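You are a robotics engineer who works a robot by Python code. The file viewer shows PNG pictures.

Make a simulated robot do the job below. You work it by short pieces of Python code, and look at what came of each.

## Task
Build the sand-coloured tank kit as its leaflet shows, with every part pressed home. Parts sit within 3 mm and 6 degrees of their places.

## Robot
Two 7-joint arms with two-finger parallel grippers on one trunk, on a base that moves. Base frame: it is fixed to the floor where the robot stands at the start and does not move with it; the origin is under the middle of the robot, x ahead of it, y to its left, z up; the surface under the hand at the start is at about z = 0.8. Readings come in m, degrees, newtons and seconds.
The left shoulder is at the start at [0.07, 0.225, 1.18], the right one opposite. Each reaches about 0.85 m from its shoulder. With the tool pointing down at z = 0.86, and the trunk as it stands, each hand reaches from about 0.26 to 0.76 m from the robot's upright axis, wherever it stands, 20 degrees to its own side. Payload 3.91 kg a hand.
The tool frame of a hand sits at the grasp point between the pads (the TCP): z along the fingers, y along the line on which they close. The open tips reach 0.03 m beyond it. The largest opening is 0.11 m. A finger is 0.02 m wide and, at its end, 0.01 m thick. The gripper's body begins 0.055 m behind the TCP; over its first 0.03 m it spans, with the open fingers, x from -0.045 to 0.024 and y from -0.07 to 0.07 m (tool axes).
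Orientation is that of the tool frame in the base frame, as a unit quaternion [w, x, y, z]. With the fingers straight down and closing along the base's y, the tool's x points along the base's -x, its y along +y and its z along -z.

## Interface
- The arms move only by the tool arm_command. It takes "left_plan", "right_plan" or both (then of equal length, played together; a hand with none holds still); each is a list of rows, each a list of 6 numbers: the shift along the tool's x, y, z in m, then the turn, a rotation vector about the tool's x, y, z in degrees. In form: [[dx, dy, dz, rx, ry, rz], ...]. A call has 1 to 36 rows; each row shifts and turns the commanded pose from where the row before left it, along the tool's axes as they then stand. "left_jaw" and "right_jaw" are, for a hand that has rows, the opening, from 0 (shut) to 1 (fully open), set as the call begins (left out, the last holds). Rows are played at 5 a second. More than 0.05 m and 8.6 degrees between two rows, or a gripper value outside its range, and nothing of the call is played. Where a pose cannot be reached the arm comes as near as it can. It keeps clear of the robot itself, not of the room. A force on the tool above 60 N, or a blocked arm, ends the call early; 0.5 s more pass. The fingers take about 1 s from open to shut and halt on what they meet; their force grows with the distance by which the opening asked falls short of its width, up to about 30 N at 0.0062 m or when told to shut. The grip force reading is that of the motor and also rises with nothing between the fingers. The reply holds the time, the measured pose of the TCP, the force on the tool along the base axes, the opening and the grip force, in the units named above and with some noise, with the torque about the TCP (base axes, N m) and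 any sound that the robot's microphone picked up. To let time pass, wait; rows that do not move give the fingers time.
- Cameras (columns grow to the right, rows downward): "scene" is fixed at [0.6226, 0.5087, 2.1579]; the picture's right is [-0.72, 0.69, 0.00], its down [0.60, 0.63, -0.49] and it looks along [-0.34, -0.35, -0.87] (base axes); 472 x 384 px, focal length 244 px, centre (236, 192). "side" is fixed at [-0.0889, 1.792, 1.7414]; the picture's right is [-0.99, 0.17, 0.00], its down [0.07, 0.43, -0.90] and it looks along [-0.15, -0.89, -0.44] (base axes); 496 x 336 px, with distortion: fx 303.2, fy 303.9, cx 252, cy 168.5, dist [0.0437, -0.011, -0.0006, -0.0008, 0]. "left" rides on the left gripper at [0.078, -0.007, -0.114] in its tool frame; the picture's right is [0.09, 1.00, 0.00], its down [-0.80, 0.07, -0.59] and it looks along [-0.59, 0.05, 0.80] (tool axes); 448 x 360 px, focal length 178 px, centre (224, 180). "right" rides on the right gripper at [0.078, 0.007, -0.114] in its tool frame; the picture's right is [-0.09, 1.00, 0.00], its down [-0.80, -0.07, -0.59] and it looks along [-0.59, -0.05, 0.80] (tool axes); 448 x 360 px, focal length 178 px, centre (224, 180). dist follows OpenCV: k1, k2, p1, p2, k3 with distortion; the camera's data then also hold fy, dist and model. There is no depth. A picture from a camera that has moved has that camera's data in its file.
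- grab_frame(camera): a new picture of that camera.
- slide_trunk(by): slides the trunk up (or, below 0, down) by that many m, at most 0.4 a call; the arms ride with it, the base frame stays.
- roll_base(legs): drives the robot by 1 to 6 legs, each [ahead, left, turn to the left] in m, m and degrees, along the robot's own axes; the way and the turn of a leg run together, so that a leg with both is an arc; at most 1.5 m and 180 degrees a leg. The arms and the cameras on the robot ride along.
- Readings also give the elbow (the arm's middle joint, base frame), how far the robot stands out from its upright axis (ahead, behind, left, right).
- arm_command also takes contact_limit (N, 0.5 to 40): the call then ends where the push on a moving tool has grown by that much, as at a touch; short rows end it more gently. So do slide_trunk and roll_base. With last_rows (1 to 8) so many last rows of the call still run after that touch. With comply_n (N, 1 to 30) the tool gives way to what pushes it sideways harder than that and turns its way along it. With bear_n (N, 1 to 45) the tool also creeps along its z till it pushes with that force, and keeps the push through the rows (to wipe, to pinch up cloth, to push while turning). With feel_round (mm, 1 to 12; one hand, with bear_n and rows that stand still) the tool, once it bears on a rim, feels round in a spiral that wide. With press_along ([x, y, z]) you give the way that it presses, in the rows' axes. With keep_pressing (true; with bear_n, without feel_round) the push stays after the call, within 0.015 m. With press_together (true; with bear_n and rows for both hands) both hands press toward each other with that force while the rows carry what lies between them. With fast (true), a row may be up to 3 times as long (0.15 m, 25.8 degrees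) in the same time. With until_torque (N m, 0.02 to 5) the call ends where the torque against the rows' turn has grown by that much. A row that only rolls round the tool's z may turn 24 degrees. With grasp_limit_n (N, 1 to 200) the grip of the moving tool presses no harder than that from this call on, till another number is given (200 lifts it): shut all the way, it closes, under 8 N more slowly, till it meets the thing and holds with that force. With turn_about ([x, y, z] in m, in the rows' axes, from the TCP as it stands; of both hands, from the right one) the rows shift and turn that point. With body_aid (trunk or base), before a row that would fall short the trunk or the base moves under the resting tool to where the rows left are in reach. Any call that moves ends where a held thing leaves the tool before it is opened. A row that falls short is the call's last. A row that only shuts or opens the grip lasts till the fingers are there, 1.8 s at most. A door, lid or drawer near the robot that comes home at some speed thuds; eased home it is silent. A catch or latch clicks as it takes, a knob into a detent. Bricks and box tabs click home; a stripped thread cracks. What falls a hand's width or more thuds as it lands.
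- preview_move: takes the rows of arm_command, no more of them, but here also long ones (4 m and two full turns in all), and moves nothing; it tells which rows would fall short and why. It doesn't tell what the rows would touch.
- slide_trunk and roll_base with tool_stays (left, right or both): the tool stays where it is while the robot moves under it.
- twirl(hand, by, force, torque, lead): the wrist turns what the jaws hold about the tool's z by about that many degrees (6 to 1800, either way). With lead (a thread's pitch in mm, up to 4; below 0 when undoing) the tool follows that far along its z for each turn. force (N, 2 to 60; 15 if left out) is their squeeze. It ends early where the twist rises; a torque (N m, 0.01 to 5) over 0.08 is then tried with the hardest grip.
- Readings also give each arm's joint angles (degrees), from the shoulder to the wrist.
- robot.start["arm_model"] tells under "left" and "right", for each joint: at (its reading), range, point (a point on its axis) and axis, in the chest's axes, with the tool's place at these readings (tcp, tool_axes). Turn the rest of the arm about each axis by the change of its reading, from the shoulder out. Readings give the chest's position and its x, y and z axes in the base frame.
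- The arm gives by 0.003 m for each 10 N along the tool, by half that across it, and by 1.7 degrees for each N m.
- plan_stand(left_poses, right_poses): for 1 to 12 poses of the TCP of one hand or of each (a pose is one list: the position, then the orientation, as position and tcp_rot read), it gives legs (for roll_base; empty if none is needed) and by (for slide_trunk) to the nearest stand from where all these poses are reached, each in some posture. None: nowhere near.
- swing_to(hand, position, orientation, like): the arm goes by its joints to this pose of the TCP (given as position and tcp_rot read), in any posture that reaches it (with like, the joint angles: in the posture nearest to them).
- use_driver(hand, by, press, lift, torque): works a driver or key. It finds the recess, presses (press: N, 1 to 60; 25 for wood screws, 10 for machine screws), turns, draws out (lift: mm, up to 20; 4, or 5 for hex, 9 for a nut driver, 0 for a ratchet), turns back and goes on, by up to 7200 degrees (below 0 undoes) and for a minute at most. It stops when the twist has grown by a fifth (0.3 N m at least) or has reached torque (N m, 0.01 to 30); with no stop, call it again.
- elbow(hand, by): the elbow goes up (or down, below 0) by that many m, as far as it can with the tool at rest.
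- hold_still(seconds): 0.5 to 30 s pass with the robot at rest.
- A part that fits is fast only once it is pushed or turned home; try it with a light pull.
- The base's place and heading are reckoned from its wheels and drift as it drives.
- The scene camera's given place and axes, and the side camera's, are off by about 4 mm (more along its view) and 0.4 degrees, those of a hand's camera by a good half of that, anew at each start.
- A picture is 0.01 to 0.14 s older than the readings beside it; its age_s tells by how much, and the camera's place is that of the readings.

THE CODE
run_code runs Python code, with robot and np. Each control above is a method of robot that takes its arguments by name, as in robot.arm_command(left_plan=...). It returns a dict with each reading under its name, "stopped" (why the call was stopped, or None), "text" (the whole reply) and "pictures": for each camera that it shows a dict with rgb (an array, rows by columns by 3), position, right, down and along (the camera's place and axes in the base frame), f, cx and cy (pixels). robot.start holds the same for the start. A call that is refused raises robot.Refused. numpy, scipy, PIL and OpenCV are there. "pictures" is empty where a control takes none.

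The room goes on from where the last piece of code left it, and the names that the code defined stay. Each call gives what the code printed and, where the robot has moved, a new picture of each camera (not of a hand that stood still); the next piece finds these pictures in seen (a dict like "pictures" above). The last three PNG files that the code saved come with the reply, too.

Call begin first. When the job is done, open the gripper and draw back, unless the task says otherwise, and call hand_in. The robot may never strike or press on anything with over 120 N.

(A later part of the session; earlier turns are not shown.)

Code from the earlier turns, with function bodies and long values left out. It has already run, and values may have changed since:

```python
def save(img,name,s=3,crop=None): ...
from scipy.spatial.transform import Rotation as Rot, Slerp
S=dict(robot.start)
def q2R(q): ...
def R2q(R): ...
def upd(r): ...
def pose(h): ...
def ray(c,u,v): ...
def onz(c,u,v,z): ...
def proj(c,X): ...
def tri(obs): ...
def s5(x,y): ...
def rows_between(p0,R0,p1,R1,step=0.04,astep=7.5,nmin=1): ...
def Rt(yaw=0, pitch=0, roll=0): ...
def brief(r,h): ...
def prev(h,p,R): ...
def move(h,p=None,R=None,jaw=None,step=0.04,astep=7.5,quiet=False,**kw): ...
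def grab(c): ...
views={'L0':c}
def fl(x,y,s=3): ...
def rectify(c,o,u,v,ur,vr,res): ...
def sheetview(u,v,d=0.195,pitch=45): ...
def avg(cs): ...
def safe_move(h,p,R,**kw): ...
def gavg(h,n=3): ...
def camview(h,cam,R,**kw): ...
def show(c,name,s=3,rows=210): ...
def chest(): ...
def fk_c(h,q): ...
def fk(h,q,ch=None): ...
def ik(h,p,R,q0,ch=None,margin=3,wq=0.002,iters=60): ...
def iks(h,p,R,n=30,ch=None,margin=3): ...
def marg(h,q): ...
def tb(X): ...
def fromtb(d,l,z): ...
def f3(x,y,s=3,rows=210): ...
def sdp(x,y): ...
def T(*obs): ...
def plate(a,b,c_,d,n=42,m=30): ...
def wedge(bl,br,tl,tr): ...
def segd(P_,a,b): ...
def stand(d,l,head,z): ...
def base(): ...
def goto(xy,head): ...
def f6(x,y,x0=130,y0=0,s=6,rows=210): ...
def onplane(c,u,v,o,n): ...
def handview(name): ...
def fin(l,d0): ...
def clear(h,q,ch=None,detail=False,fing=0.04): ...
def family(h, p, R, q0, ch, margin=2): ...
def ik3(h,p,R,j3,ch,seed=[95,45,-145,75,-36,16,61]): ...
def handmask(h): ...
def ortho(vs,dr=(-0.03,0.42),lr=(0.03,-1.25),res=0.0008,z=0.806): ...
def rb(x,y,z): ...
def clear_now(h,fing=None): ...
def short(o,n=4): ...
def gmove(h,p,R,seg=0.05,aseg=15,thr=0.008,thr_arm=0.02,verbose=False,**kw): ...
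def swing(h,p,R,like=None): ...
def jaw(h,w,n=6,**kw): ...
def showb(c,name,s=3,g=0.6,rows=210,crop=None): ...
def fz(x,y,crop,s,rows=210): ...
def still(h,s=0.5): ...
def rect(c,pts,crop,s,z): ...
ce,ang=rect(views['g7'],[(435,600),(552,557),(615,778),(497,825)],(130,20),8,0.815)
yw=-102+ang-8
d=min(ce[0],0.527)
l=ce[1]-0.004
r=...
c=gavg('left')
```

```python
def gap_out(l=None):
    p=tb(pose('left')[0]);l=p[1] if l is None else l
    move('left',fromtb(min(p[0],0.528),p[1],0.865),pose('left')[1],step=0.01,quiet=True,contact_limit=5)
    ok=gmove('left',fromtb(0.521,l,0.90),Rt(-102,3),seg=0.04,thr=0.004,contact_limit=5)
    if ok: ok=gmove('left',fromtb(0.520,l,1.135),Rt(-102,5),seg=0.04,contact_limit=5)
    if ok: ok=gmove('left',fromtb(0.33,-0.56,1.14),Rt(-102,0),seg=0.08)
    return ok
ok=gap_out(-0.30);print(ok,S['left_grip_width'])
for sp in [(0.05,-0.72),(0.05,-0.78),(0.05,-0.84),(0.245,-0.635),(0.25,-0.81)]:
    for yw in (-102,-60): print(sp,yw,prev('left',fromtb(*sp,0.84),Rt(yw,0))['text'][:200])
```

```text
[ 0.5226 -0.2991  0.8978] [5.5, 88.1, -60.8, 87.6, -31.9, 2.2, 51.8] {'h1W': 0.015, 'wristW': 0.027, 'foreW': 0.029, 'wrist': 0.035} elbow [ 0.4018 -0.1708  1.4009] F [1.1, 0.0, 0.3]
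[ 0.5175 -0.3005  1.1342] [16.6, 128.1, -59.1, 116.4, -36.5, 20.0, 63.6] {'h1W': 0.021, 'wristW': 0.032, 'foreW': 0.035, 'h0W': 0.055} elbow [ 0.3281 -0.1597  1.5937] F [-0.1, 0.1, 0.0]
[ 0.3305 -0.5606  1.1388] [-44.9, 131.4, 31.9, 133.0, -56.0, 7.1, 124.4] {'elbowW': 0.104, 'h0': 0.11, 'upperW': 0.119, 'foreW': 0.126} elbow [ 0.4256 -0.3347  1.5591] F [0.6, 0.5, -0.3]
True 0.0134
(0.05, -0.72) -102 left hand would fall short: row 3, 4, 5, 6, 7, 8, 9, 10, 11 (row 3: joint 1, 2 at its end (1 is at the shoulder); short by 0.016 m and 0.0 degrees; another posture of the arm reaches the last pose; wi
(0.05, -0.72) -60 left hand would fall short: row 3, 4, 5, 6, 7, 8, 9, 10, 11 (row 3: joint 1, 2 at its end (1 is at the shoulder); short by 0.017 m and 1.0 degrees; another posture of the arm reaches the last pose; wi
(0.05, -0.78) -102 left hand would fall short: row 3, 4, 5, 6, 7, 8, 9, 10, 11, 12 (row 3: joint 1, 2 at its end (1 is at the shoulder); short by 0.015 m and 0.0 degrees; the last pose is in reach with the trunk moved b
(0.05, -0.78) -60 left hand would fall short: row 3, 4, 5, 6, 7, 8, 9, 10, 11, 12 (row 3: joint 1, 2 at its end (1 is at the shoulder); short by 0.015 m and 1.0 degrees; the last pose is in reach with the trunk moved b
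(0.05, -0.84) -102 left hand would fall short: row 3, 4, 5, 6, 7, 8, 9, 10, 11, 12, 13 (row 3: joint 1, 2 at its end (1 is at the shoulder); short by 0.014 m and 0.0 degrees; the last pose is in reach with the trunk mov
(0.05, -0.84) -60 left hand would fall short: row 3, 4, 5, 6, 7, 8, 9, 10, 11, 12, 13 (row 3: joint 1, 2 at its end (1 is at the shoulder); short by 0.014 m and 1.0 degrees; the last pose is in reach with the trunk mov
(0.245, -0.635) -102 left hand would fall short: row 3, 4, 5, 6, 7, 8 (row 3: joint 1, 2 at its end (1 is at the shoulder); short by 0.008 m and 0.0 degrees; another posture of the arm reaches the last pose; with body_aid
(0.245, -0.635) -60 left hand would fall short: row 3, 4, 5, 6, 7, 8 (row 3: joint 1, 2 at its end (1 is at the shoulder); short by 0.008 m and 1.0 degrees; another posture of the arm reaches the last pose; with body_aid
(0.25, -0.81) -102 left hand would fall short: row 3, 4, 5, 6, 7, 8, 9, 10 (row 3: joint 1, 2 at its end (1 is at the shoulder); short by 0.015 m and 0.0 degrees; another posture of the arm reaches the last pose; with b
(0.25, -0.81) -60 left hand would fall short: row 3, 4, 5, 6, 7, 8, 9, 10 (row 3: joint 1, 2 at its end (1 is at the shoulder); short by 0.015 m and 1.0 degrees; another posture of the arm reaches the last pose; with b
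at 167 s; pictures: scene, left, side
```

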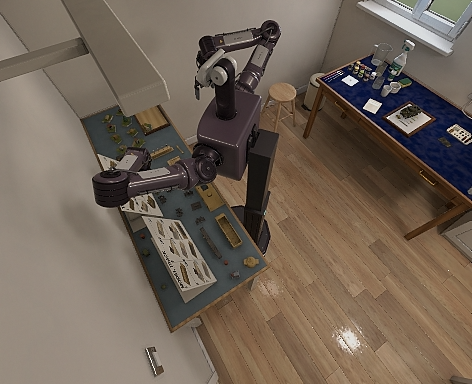

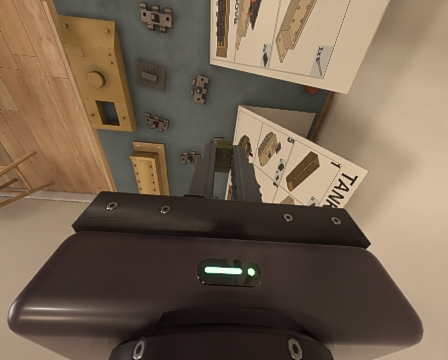

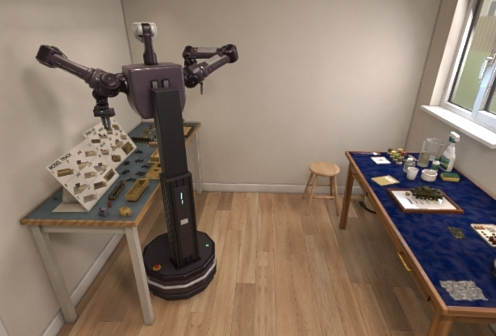

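```python
def swing_check(h,p,R,seed,show=True):
    q0=np.array(S[h+'_joint angles']);q,e=ik(h,np.asarray(p,float),R,seed,None,3)
    path=[q0+(q-q0)*s for s in np.linspace(0,1,13)]
    F=[fk(h,x) for x in path];tp=np.array([tb(f[0]) for f in F]);cl_=min(clear(h,x) for x in path)
    tilt=max(np.degrees(np.arccos(-f[1][2,2])) for f in F)
    if show: print(q.round(0),'res',round(e,4),'clear',round(cl_,3),'tcp',tp.min(0),tp.max(0),'tilt',round(tilt))
    return q,e,cl_,tp
for seed in ([60,30,-70,100,-70,10,100],[90,30,-110,100,-60,10,100],[30,40,-40,100,-70,10,100]):
    swing_check('left',fromtb(0.18,-0.68,1.03),Rt(-102,0),seed)
for sp in [(0.05,-0.72),(0.05,-0.78),(0.245,-0.635),(0.25,-0.81)]:
    for seed in ([90,30,-110,100,-60,10,100],[60,30,-70,100,-70,10,100]):
        q,e=ik('left',fromtb(*sp,0.837),Rt(-102,0),seed);print(sp,q.round(0),round(e,4))
```

```text
code49:6: RuntimeWarning: invalid value encountered in arccos
  tilt=max(np.degrees(np.arccos(-f[1][2,2])) for f in F)
Traceback (most recent call last):
  File "code49", line 10, in <module>
    swing_check('left',fromtb(0.18,-0.68,1.03),Rt(-102,0),seed)
    ~~~~~~~~~~~^^^^^^^^^^^^^^^^^^^^^^^^^^^^^^^^^^^^^^^^^^^^^^^^
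  File "code49", line 7, in swing_check
    if show: print(q.round(0),'res',round(e,4),'clear',round(cl_,3),'tcp',tp.min(0),tp.max(0),'tilt',round(tilt))
                                                                                                     ~~~~~^^^^^^
ValueError: cannot convert float NaN to integer
at 167 s; pictures: none, as the robot has not moved
```

```python
def swing_check(h,p,R,seed,show=True):
    q0=np.array(S[h+'_joint angles']);q,e=ik(h,np.asarray(p,float),R,seed,None,3)
    path=[q0+(q-q0)*s for s in np.linspace(0,1,13)]
    F=[fk(h,x) for x in path];tp=np.array([tb(f[0]) for f in F]);cl_=min(clear(h,x) for x in path)
    tilt=max(np.degrees(np.arccos(np.clip(-f[1][2,2],-1,1))) for f in F)
    if show: print(q.round(0),'res',round(e,4),'clear',round(cl_,3),'tcp',tp.min(0),tp.max(0),'tilt',round(tilt))
    return q,e,cl_,tp
for seed in ([60,30,-70,100,-70,10,100],[90,30,-110,100,-60,10,100],[30,40,-40,100,-70,10,100]):
    swing_check('left',fromtb(0.18,-0.68,1.03),Rt(-102,0),seed)
for sp in [(0.05,-0.72),(0.05,-0.78),(0.245,-0.635),(0.25,-0.81)]:
    for seed in ([90,30,-110,100,-60,10,100],[60,30,-70,100,-70,10,100]):
        q,e=ik('left',fromtb(*sp,0.837),Rt(-102,0),seed);print(sp,q.round(0),round(e,4))
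```

```text
[ 74.  23. -98. 106. -80. -18. 136.] res 0.0002 clear 0.0 tcp [ 0.1748 -0.6799  1.03  ] [ 0.4308 -0.492   1.1462] tilt 24
[  86.   20. -111.  108.  -70.  -11.  140.] res 0.0 clear 0.004 tcp [ 0.1528 -0.68    1.03  ] [ 0.4207 -0.5024  1.1464] tilt 31
[ 74.  23. -99. 106. -80. -18. 136.] res 0.0 clear 0.0 tcp [ 0.1742 -0.68    1.03  ] [ 0.4305 -0.4925  1.1462] tilt 24
(0.05, -0.72) [  58.  -11. -121.   63.  -55.  -18.  130.] 0.0
(0.05, -0.72) [ 45.  -4. -99.  61. -61. -36. 113.] 0.0
(0.05, -0.78) [  55.  -20. -118.   42.  -56.  -11.  120.] 0.0001
(0.05, -0.78) [ 48. -16. -99.  41. -59. -28. 105.] 0.0
(0.245, -0.635) [  65.   23. -123.   84.  -45.  -19.  113.] 0.0
(0.245, -0.635) [ 46.  31. -93.  82. -56. -33.  95.] 0.0001
(0.25, -0.81) [  61.   -9. -123.   30.  -52.    7.  103.] 0.0002
(0.25, -0.81) [ 55.  -8. -97.  24. -58. -12.  83.] 0.0001
at 167 s; pictures: none, as the robot has not moved
```

```python
for tgt in [(0.22,-0.66,1.16),(0.25,-0.62,1.20),(0.20,-0.68,1.22)]:
    for seed in ([90,30,-100,120,-75,10,130],[120,40,-120,125,-70,20,130]):
        swing_check('left',fromtb(*tgt),Rt(-110,0),seed)
```

```text
[ 100.   32. -101.  121.  -81.    5.  134.] res 0.0 clear 0.044 tcp [ 0.2003 -0.6602  1.1372] [ 0.4108 -0.509   1.1615] tilt 31
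[ 116.   27. -117.  123.  -66.   11.  138.] res 0.0 clear 0.055 tcp [ 0.1623 -0.6727  1.1395] [ 0.4004 -0.5223  1.1766] tilt 39
[ 110.   42. -103.  130.  -81.   12.  132.] res 0.0 clear 0.064 tcp [ 0.2264 -0.6273  1.1395] [ 0.4041 -0.5073  1.2   ] tilt 30
[ 123.   39. -117.  131.  -70.   16.  134.] res 0.0 clear 0.068 tcp [ 0.1989 -0.6399  1.1395] [ 0.3979 -0.5158  1.2   ] tilt 36
[111.  26. -99. 119. -81.  16. 138.] res 0.0 clear 0.065 tcp [ 0.1789 -0.6824  1.1395] [ 0.4083 -0.5225  1.22  ] tilt 37
[ 122.   24. -110.  121.  -69.   21.  141.] res 0.0 clear 0.068 tcp [ 0.1541 -0.6898  1.1395] [ 0.4009 -0.5297  1.2298] tilt 43
at 167 s; pictures: none, as the robot has not moved
```

```python
swing('left',fromtb(0.25,-0.62,1.20),Rt(-110,0),[118,40,-112,131,-74,15,133])
ok=gmove('left',fromtb(0.20,-0.66,1.0),Rt(-110,0),seg=0.07)
for sp in [(0.05,-0.72),(0.05,-0.78),(0.245,-0.635),(0.25,-0.81)]:
    print(sp,prev('left',fromtb(*sp,0.838),Rt(-102,0))['text'][:200])
c=gavg('left');show(c,'a.png')
```

```text
Traceback (most recent call last):
  File "code52", line 2, in <module>
    swing('left',fromtb(0.25,-0.62,1.20),Rt(-110,0),[118,40,-112,131,-74,15,133])
    ~~~~~^^^^^^^^^^^^^^^^^^^^^^^^^^^^^^^^^^^^^^^^^^^^^^^^^^^^^^^^^^^^^^^^^^^^^^^^
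  File "code33", line 5, in swing
    r=upd(robot.swing_to(**a));brief(r,h);return r
          ~~~~~~~~~~~~~~^^^^^
Refused: it found no way there; nothing moved
at 167 s; pictures: scene, side
```

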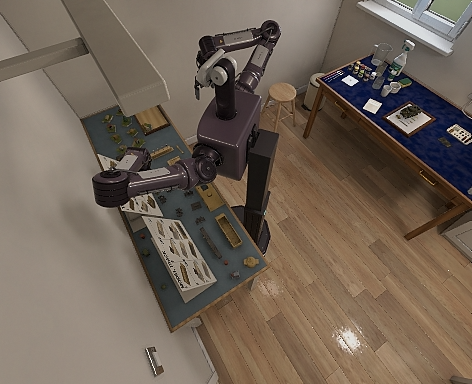

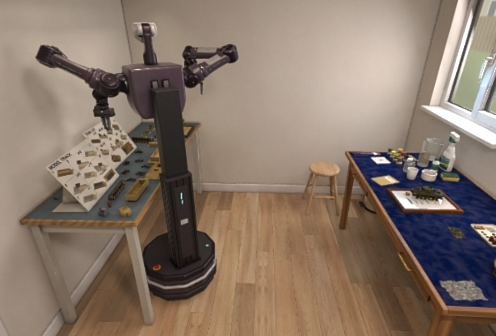

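```python
def try_swing(h,p,R,seed,thr=0.03):
    q,e,cl_,tp=swing_check(h,p,R,seed)
    if e>1e-3 or cl_<thr: print('skip');return False
    try: swing(h,p,R,q);return True
    except robot.Refused as ex: print('refused',ex);return False
ok=try_swing('left',fromtb(0.42,-0.45,1.17),Rt(-102,5),[25,110,-35,133,-65,7,90])
if ok: ok=try_swing('left',fromtb(0.37,-0.55,1.19),Rt(-95,5),[124.4,72.2,-121.6,132.2,-79.9,5.8,118.4])
if ok:
    ok=gmove('left',fromtb(0.24,-0.65,1.10),Rt(-105,0),seg=0.07)
    for sp in [(0.05,-0.72),(0.05,-0.78),(0.245,-0.635),(0.25,-0.81)]:
        print(sp,prev('left',fromtb(*sp,0.838),Rt(-102,0))['text'][:200])
    c=gavg('left');show(c,'a.png')
```

```text
[ 24. 108. -31. 133. -70.   8.  90.] res 0.0 clear 0.068 tcp [ 0.3289 -0.5581  1.1395] [ 0.4314 -0.45    1.18  ] tilt 6
left t 170.7 p [0.6033, -0.1132, 1.1706] F [-0.1, -0.5, 1.0] M [0.01, 0.01, 0.01] w 0.0134 gf 10.2 j [23.2, 107.9, -29.8, 133.6, -70.0, 8.0, 90.4] | stopped: None
[ 124.   71. -121.  131.  -80.    6.  118.] res 0.0001 clear 0.059 tcp [ 0.3484 -0.5524  1.1596] [ 0.4178 -0.4476  1.19  ] tilt 16
refused it found no way there; nothing moved
at 171 s; pictures: scene, left, side
```

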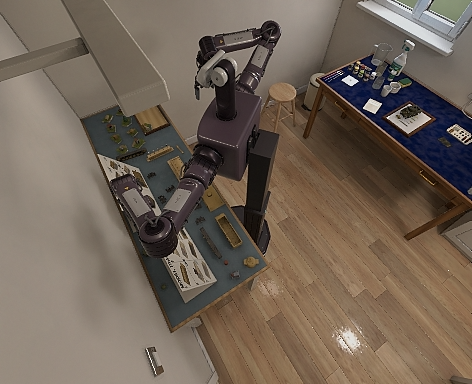

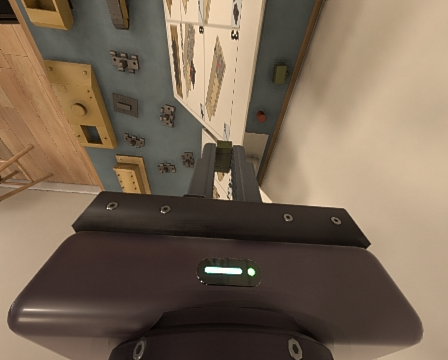

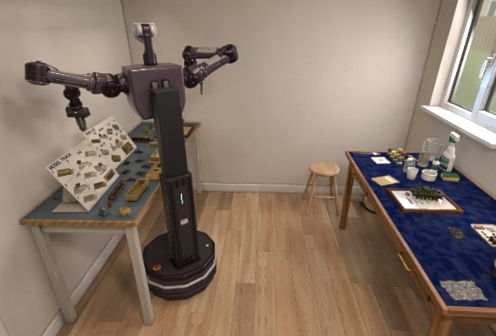

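```python
def prevpath(h,wps):
    p0,R0=pose(h);rows=[]
    for p,R in wps:
        rows+=rows_between(p0,R0,p,R,0.3,60);p0,R0=np.asarray(p,float),R
    return robot.preview_move(**{h+'_plan':rows})['text']
for sp in [(0.25,-0.46),(0.245,-0.11),(0.15,-0.12),(0.06,-0.145),(0.245,-0.635),(0.25,-0.81),(0.05,-0.72)]:
    for yw in (-102,-12):
        print(sp,yw,prevpath('left',[(fromtb(0.36,-0.40,1.12),Rt(-102,0)),(fromtb(0.30,-0.38,0.98),Rt(-102,0)),(fromtb(*sp,0.92),Rt(yw,0)),(fromtb(*sp,0.838),Rt(yw,0))])[:150])
```

```text
(0.25, -0.46) -102 every row is in reach
(0.25, -0.46) -12 every row is in reach
(0.245, -0.11) -102 every row is in reach
(0.245, -0.11) -12 every row is in reach
(0.15, -0.12) -102 every row is in reach
(0.15, -0.12) -12 every row is in reach
(0.06, -0.145) -102 every row is in reach
(0.06, -0.145) -12 every row is in reach
(0.245, -0.635) -102 every row is in reach
(0.245, -0.635) -12 left hand would fall short: row 4 (row 4: joint 5, 7 at its end (1 is at the shoulder); short by 0.043 m and 15.0 degrees; another posture of the arm 
(0.25, -0.81) -102 every row is in reach
(0.25, -0.81) -12 every row is in reach
(0.05, -0.72) -102 every row is in reach
(0.05, -0.72) -12 left hand would fall short: row 4, 5 (row 4: joint 5, 7 at its end (1 is at the shoulder); short by 0.19 m and 41.0 degrees; another posture of the ar
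at 171 s; pictures: scene, side
```

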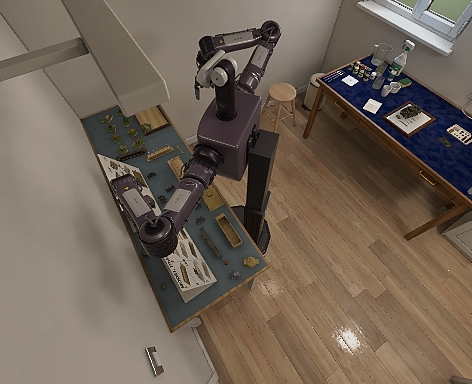

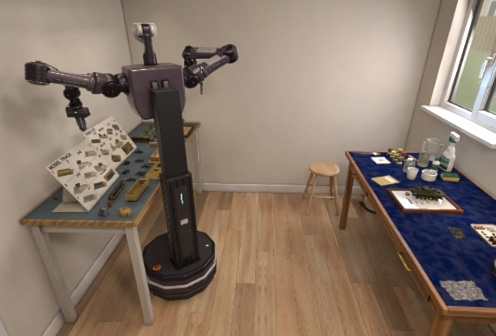

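```python
def to_front(sp,yw=-102,z=0.90):
    ok=gmove('left',fromtb(0.36,-0.40,1.12),Rt(-102,0),seg=0.07)
    if ok: ok=gmove('left',fromtb(0.29,-0.38,0.98),Rt(-102,0),seg=0.07)
    if ok: ok=gmove('left',fromtb(*sp,z),Rt(yw,0),seg=0.07)
    return ok
ok=to_front((0.245,-0.815))
c=gavg('left');show(c,'a.png')
```

```text
[ 0.3587 -0.398   1.1207] [23.7, 112.5, -46.4, 143.8, -61.3, -3.3, 92.6] {'h0': 0.066, 'h1': 0.109, 'h2': 0.128, 'wrist': 0.159} elbow [ 0.3665 -0.1475  1.5256] F [0.8, 0.9, -1.0]
[ 0.2884 -0.3811  0.9783] [6.9, 91.1, -63.1, 134.4, -42.3, -34.6, 81.0] {'h0': 0.054, 'h1': 0.062, 'h2': 0.095, 'wrist': 0.111} elbow [ 0.4035 -0.1665  1.4163] F [1.5, -0.2, 0.4]
[ 0.2428 -0.818   0.8995] [55.4, 2.1, -79.9, 44.7, -68.7, -29.2, 86.8] {'h0': 0.117, 'h1': 0.13, 'h2': 0.164, 'wrist': 0.174} elbow [ 0.3003 -0.5424  1.2584] F [-0.3, -0.4, -1.2]
at 183 s; pictures: scene, left, side, a.png
```

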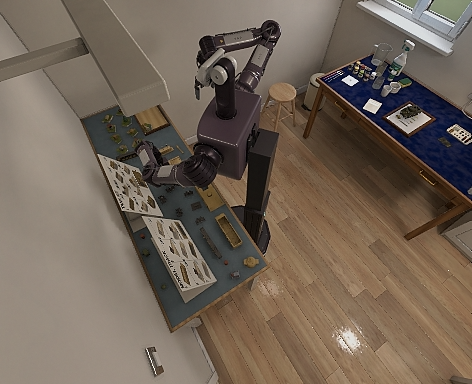

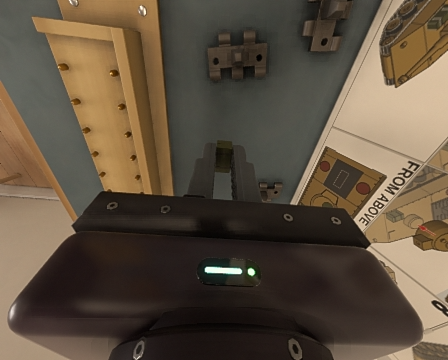

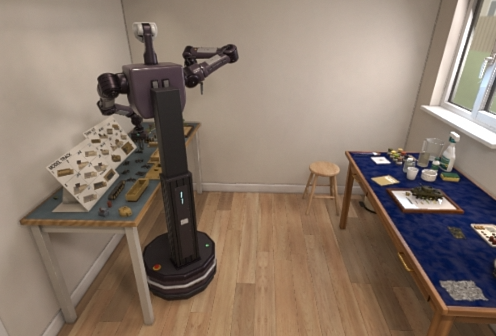

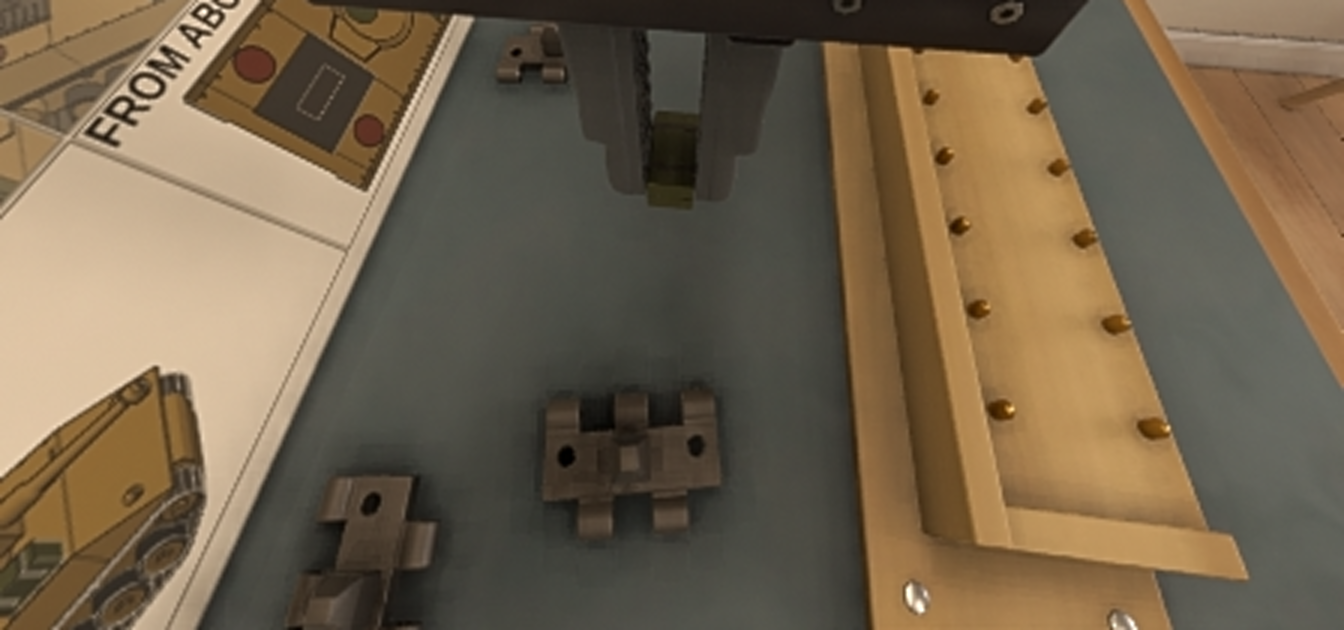

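```python
def setdown(h,xy,R,zg,openw,lift=0.06):
    move(h,fromtb(*xy,zg+0.010),R,step=0.02,quiet=True)
    r=move(h,fromtb(*xy,zg-0.005),R,step=0.001,contact_limit=2.5,quiet=True)
    print('set at',tb(pose(h)[0]),'expected z',zg)
    jaw(h,openw,5)
    move(h,pose(h)[0]+[0,0,lift],R,step=0.02,quiet=True)
setdown('left',(0.245,-0.815),Rt(-102,0),0.8374,0.04)
c=gavg('left');show(c,'a.png')
```

```text
left t 187.7 p [0.3577, -0.4314, 0.8372] F [0.3, 0.0, 0.6] M [-0.01, -0.01, -0.01] w 0.0134 gf 10.2 j [51.8, -6.6, -82.5, 24.2, -57.5, -24.2, 74.2] | stopped: stopped in row 12 (left hand): the force on the tool changed by as much as was asked; the commanded pose now lies on the row's line, as far along as the tool got
   >> left joints allow a turn about the tool's z of: [290.0, -170.0]
   >> stopped in row 12 (left hand): the force on the tool changed by as much as was asked; the commanded pose now lies on the row's line, as far along as the tool got
   err mm [1.6012 0.7369 4.8   ] deg [ 0.16 -0.02 -0.09]
set at [ 0.2464 -0.8139  0.8372] expected z 0.8374
left t 189.3 p [0.3582, -0.4316, 0.8372] F [-0.1, 1.1, -0.5] M [-0.01, 0.0, 0.02] w 0.0405 gf 0.0 j [51.9, -6.8, -82.5, 23.8, -57.6, -24.1, 74.0] | stopped: None
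   >> left joints allow a turn about the tool's z of: [290.0, -170.0]
at 190 s; pictures: scene, left, side, a.png
```

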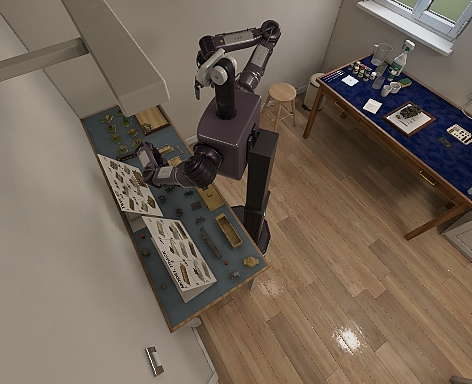

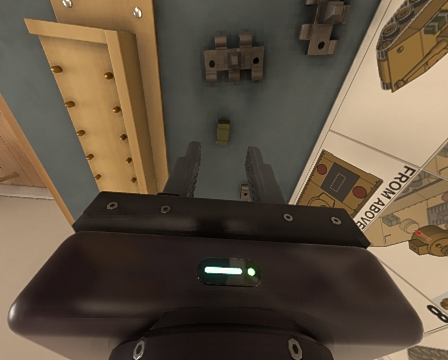

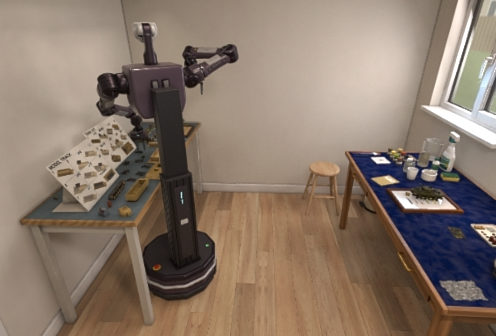

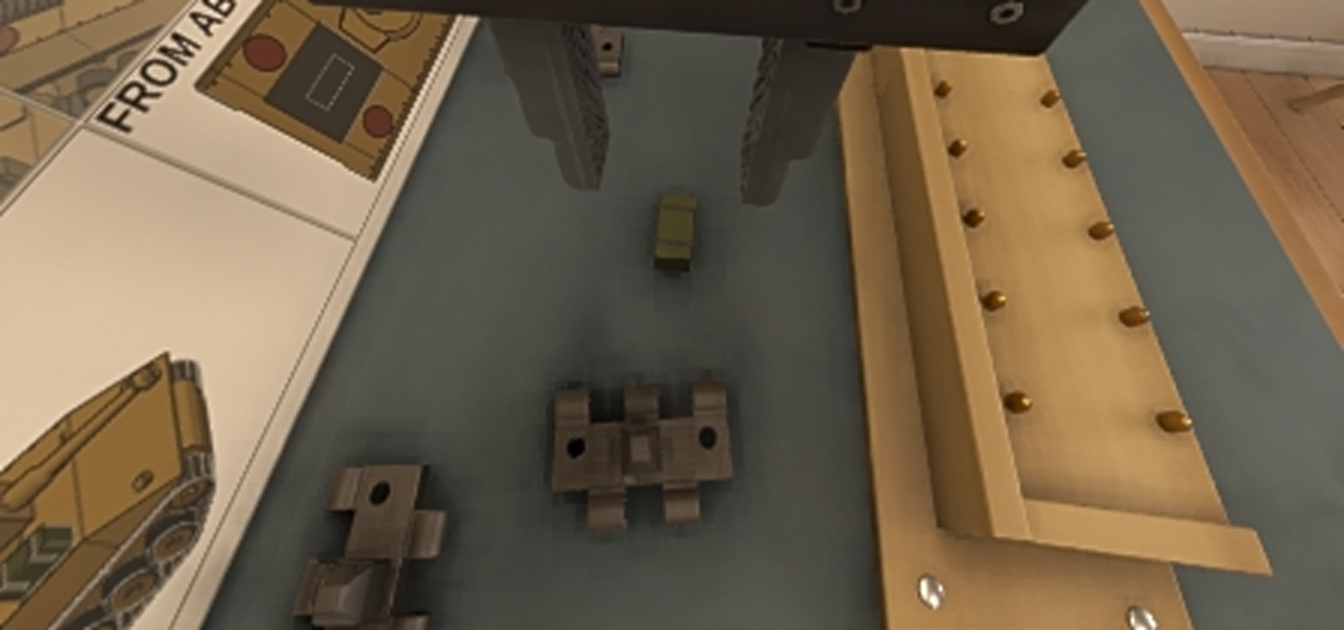

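```python
def to_top():
    ok=gmove('left',fromtb(0.29,-0.38,0.98),Rt(-102,0),seg=0.07)
    if ok: ok=gmove('left',fromtb(0.36,-0.40,1.12),Rt(-102,0),seg=0.07)
    if ok: ok=gmove('left',fromtb(0.43,-0.36,1.15),Rt(-102,5),seg=0.05)
    return ok
ok=to_top()
print(prevpath('left',[(fromtb(0.52,-0.28,1.13),Rt(-102,5)),(fromtb(0.522,-0.26,0.90),Rt(-102,3)),(fromtb(0.528,-0.22,0.835),Rt(-102,0))]))
```

```text
[ 0.2922 -0.3794  0.9809] [30.1, 92.1, -86.1, 134.7, -42.2, -34.0, 80.6] {'h0': 0.041, 'h1': 0.061, 'h2': 0.092, 'wrist': 0.11} elbow [ 0.3987 -0.165   1.4178] F [0.0, 0.5, 0.1]
[ 0.3605 -0.4019  1.1187] [47.4, 105.7, -63.9, 143.5, -72.6, -6.0, 92.6] {'h0': 0.052, 'h1': 0.108, 'h2': 0.126, 'wrist': 0.157} elbow [ 0.3629 -0.1277  1.475 ] F [0.5, -0.2, 0.7]
[ 0.4314 -0.3592  1.1491] [51.1, 121.0, -67.0, 134.3, -63.9, 6.7, 72.0] {'h0': 0.048, 'h1W': 0.107, 'wristW': 0.119, 'foreW': 0.121} elbow [ 0.3058 -0.0983  1.5145] F [0.3, 0.1, -0.2]
every row is in reach
at 204 s; pictures: scene, left, side
```

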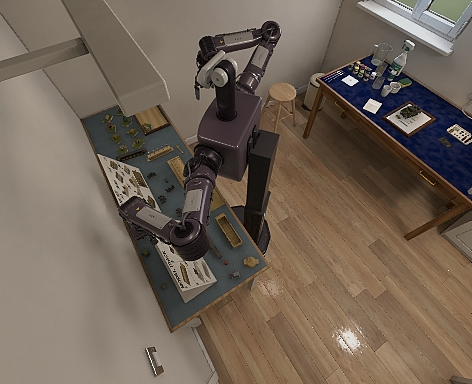

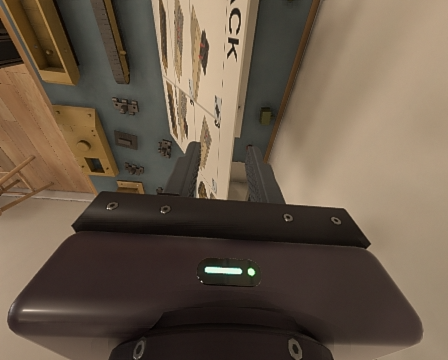

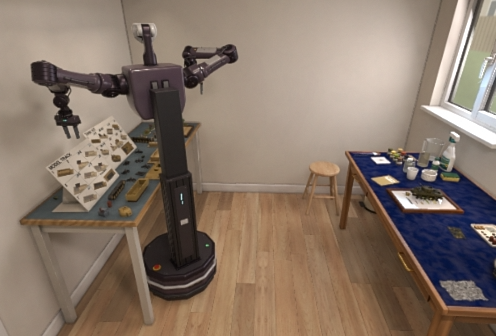

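```python
def gap_in(l,l2=None):
    l2=l if l2 is None else l2
    ok=gmove('left',fromtb(0.520,l,1.135),Rt(-102,5),seg=0.04)
    if ok: ok=gmove('left',fromtb(0.521,l2,0.90),Rt(-102,3),seg=0.04,contact_limit=5)
    return ok
ok=gap_in(-0.28,-0.26)
if ok:
    ok=gmove('left',fromtb(0.528,-0.245,0.865),Rt(-102,0),seg=0.03,thr=0.004,contact_limit=4,jaw=0.058/0.11)
views['g8']=c=gavg('left');showb(c,'a.png',8,crop=(130,20,300,150))
```

```text
[ 0.521  -0.2821  1.1346] [49.0, 120.6, -74.1, 112.6, -59.5, 13.5, 50.9] {'h1W': 0.017, 'wristW': 0.028, 'foreW': 0.03, 'h0W': 0.038} elbow [ 0.3084 -0.0992  1.5184] F [-0.1, 1.3, -0.5]
[ 0.522  -0.2599  0.9001] [36.8, 90.6, -97.6, 86.1, -27.1, 6.1, 50.7] {'h1W': 0.015, 'wristW': 0.026, 'foreW': 0.028, 'h0W': 0.036} elbow [ 0.397  -0.1657  1.4122] F [-0.3, 0.3, -0.1]
[ 0.5291 -0.2455  0.8642] [34.3, 84.4, -98.8, 78.5, -25.4, 5.6, 51.3] {'h1W': 0.009, 'h0W': 0.021, 'wristW': 0.021, 'foreW': 0.023} elbow [ 0.4069 -0.1833  1.3828] F [-0.3, 0.1, 1.6]
at 221 s; pictures: scene, left, side, a.png
```

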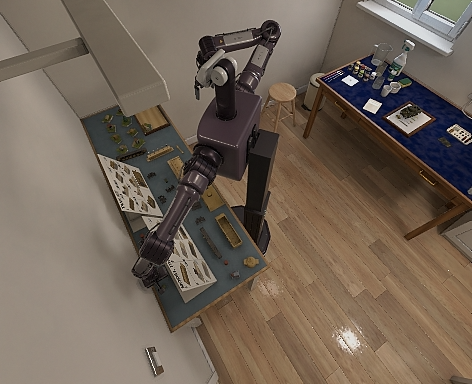

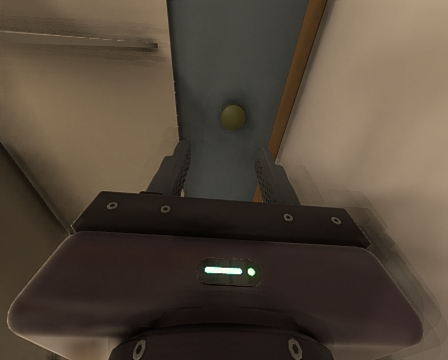

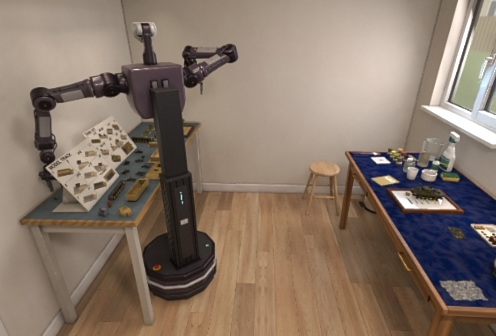

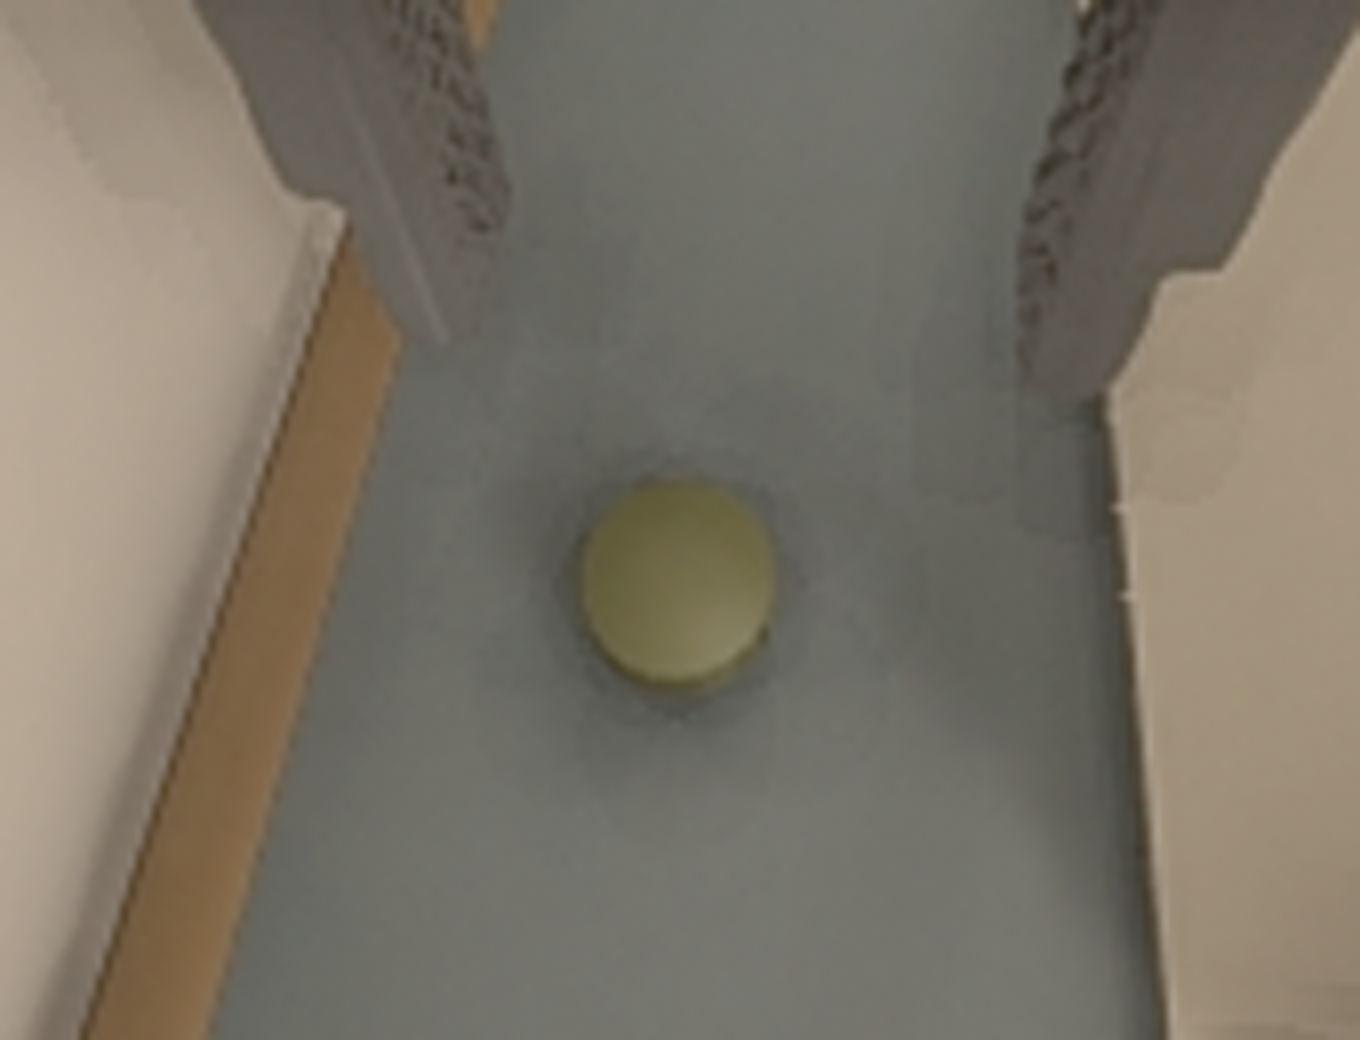

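```python
X,e=tri([(views['g8'],*fz(679,578,(130,20),8)),(views['g6'],*f3(616,328)),(views['g5'],*f3(538,598))]);print(tb(X),e)
hz=tb(X)
print('diam',np.linalg.norm(onz(views['g8'],*fz(581,578,(130,20),8),hz[2])-onz(views['g8'],*fz(777,578,(130,20),8),hz[2])))
def fine(h,p,R,tol=0.0007,n=3,**kw):
    for i in range(n):
        p1,R1=pose(h)
        if np.linalg.norm(p1-p)<tol and np.degrees(np.linalg.norm(Rot.from_matrix(R1@R.T).as_rotvec()))<0.4:break
        r=move(h,p,R,quiet=True,**kw)
        if r['stopped']:break
    p1,R1=pose(h);print('  at',tb(p1),'err',((p1-p)*1000).round(1),np.degrees(Rot.from_matrix(R1@R.T).as_rotvec()).round(1))
fine('left',fromtb(0.530,hz[1],0.86),Rt(-102,0),contact_limit=4,step=0.01)
c=gavg('left');showb(c,'a.png',8,crop=(130,20,300,150));views['g9']=c
print(tb(onz(c,*fz(700,400,(130,20),8),hz[2])))
```

```text
[ 0.5364 -0.2207  0.8075] [0.0001, 0.0003, 0.0004]
diam 0.02345351381493104
  at [ 0.5301 -0.2203  0.8604] err [0.2 0.3 0.4] [0.3 0.2 0.1]
[ 0.5363 -0.2174  0.8075]
at 223 s; pictures: scene, left, side, a.png
```

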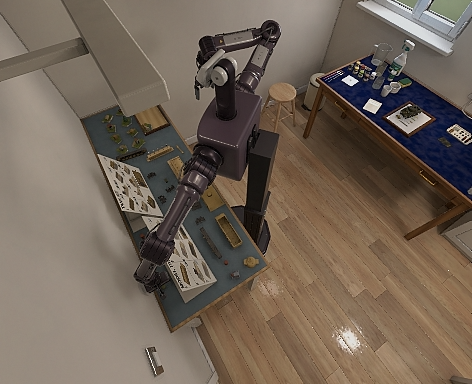

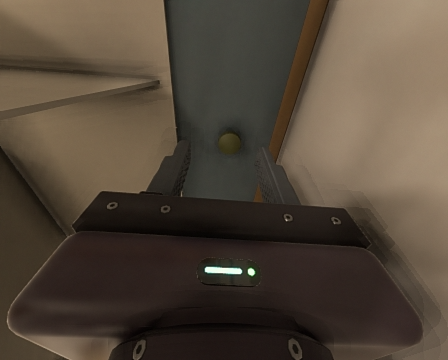

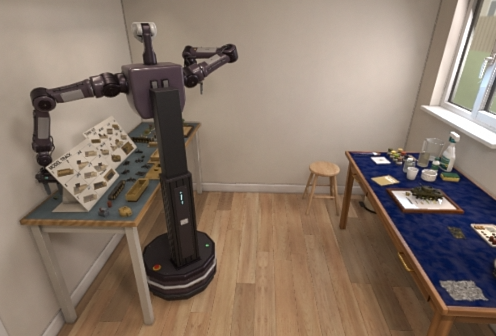

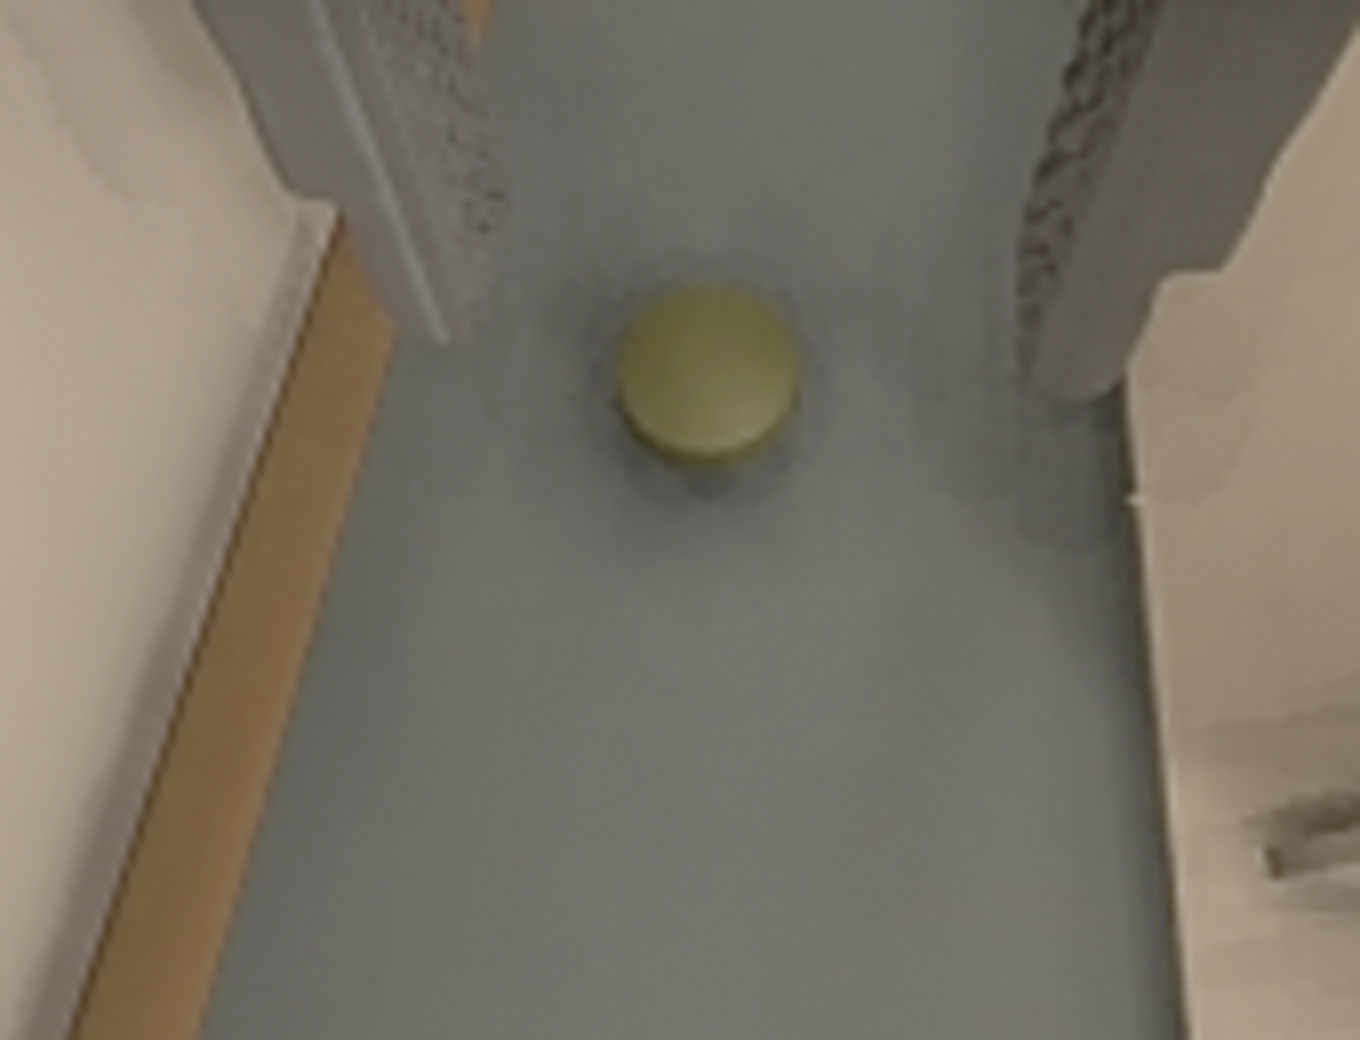

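```python
def close_slow(h,w0,w1,lim=12):
    for w in np.arange(w0,w1,-0.010):
        r=upd(robot.arm_command(**{h+'_plan':[[0]*6]*2,h+'_jaw':float(w/0.11)}))
    return jaw(h,0,8,grasp_limit_n=lim)
r=move('left',fromtb(0.530,hz[1]-0.0005,0.8325),Rt(-102,0),step=0.003,contact_limit=3)
if not r['stopped']:
    fine('left',fromtb(0.531,hz[1]-0.0005,0.8325),Rt(-102,0),contact_limit=3)
    close_slow('left',0.046,0.028)
zg=S['left_position'][2]
c=gavg('left');showb(c,'a.png',8,crop=(130,20,300,150))
```

```text
left t 225.1 p [0.7575, 0.0871, 0.8342] F [0.1, 0.0, 0.1] M [0.02, 0.0, -0.01] w 0.0583 gf 0.0 j [29.9, 79.4, -100.3, 70.3, -19.9, 9.3, 51.8] | stopped: None
   >> left joints allow a turn about the tool's z of: [230.0, -120.0]
   err mm [-0.8893 -2.2824  1.7   ] deg [-0.23  0.11  0.07]
  at [ 0.5297 -0.2208  0.8346] err [-1.2  0.6  2.1] [0.1 0.1 0.1]
left t 231.7 p [0.7582, 0.09, 0.8348] F [0.4, -0.2, -0.4] M [0.01, 0.01, 0.02] w 0.0218 gf 10.4 j [29.4, 79.6, -100.1, 70.3, -19.4, 9.6, 51.7] | stopped: None
   >> left joints allow a turn about the tool's z of: [230.0, -120.0]
at 232 s; pictures: scene, left, side, a.png
```

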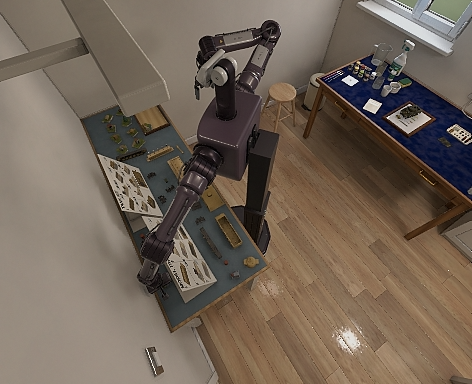

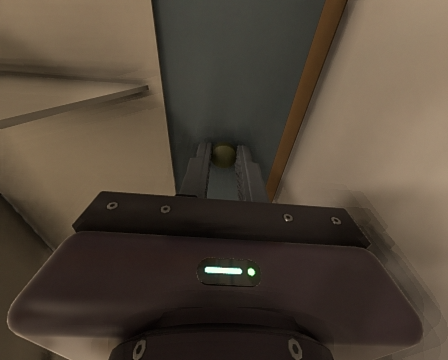

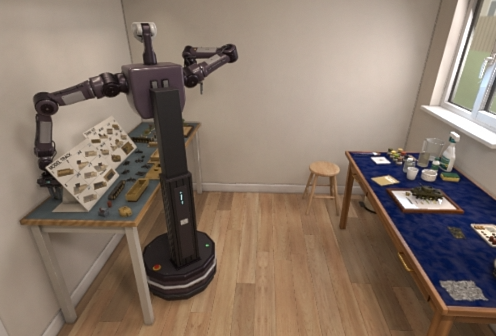

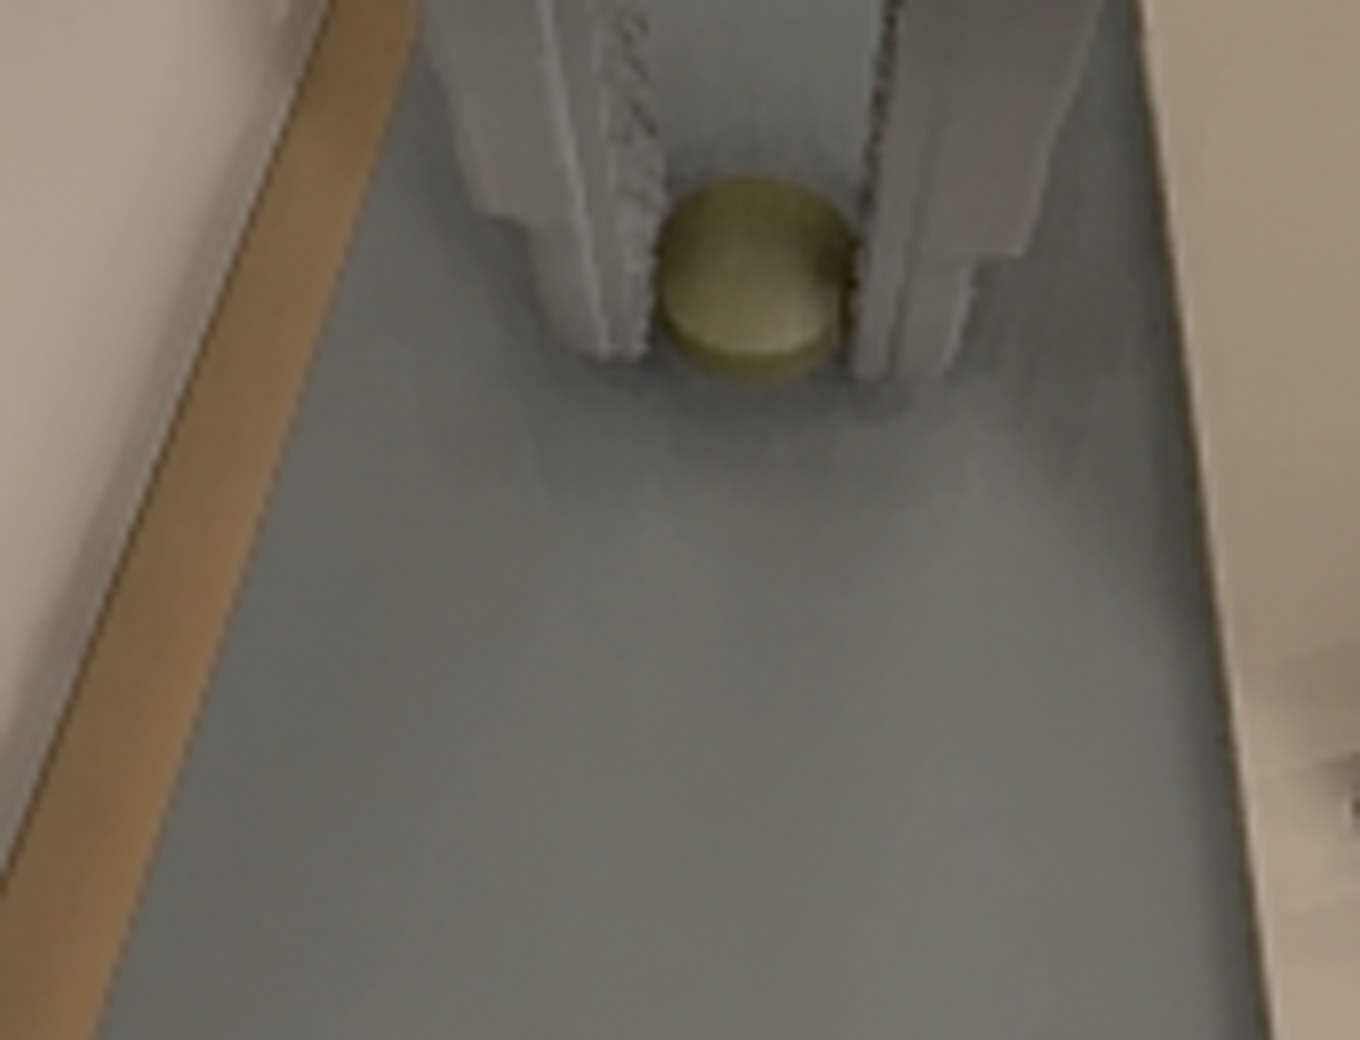

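```python
print(short(clear_now('left')))
def gap_out(l=None):
    p=tb(pose('left')[0]);l=p[1] if l is None else l
    move('left',fromtb(min(p[0],0.528),p[1],0.865),pose('left')[1],step=0.01,quiet=True,contact_limit=5)
    ok=gmove('left',fromtb(0.521,l,0.90),Rt(-102,3),seg=0.04,thr=0.004,contact_limit=5)
    if ok: ok=gmove('left',fromtb(0.520,l,1.14),Rt(-102,5),seg=0.04,contact_limit=5)
    if ok: ok=gmove('left',fromtb(0.43,-0.36,1.15),Rt(-102,5),seg=0.05)
    return ok
ok=gap_out(-0.26)
if ok: ok=to_front((0.24,-0.635))
print(ok,S['left_grip_width'])
c=gavg('left');show(c,'a.png')
```

```text
{'h1W': 0.008, 'wristW': 0.02, 'foreW': 0.022, 'fore': 0.025}
[ 0.5229 -0.2601  0.8993] [33.8, 90.9, -95.1, 86.8, -26.1, 5.6, 51.3] {'h1W': 0.015, 'wristW': 0.026, 'foreW': 0.029, 'wrist': 0.036} elbow [ 0.3999 -0.1661  1.4106] F [0.1, 0.1, 0.3]
[ 0.522  -0.2604  1.1377] [47.7, 123.3, -74.9, 111.6, -57.9, 15.6, 48.6] {'h1W': 0.016, 'wristW': 0.027, 'foreW': 0.03, 'h0W': 0.046} elbow [ 0.2988 -0.0975  1.5304] F [-0.3, 0.2, -0.7]
[ 0.43   -0.3599  1.1474] [49.8, 120.8, -67.4, 134.1, -62.2, 6.2, 71.5] {'h0': 0.047, 'h1W': 0.108, 'wristW': 0.12, 'foreW': 0.122} elbow [ 0.3096 -0.0969  1.5187] F [-0.1, -0.7, -0.8]
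[ 0.359  -0.4007  1.1196] [45.3, 106.4, -63.1, 143.3, -70.7, -6.0, 91.9] {'h0': 0.061, 'h1': 0.109, 'h2': 0.127, 'wrist': 0.159} elbow [ 0.366  -0.1318  1.4815] F [0.0, -0.7, -0.6]
[ 0.2902 -0.3801  0.9783] [27.0, 91.1, -83.1, 134.3, -42.7, -35.1, 80.8] {'h0': 0.049, 'h1': 0.062, 'h2': 0.094, 'wrist': 0.11} elbow [ 0.4008 -0.1654  1.4127] F [-0.4, 0.6, 0.1]
[ 0.2433 -0.6333  0.8976] [41.9, 35.1, -79.3, 94.2, -70.7, -38.8, 101.4] {'elbow': 0.105, 'fore': 0.113, 'h0': 0.113, 'h1': 0.12} elbow [ 0.3845 -0.3832  1.2321] F [0.5, 0.5, -0.3]
True 0.0218
at 262 s; pictures: scene, left, side, a.png
```

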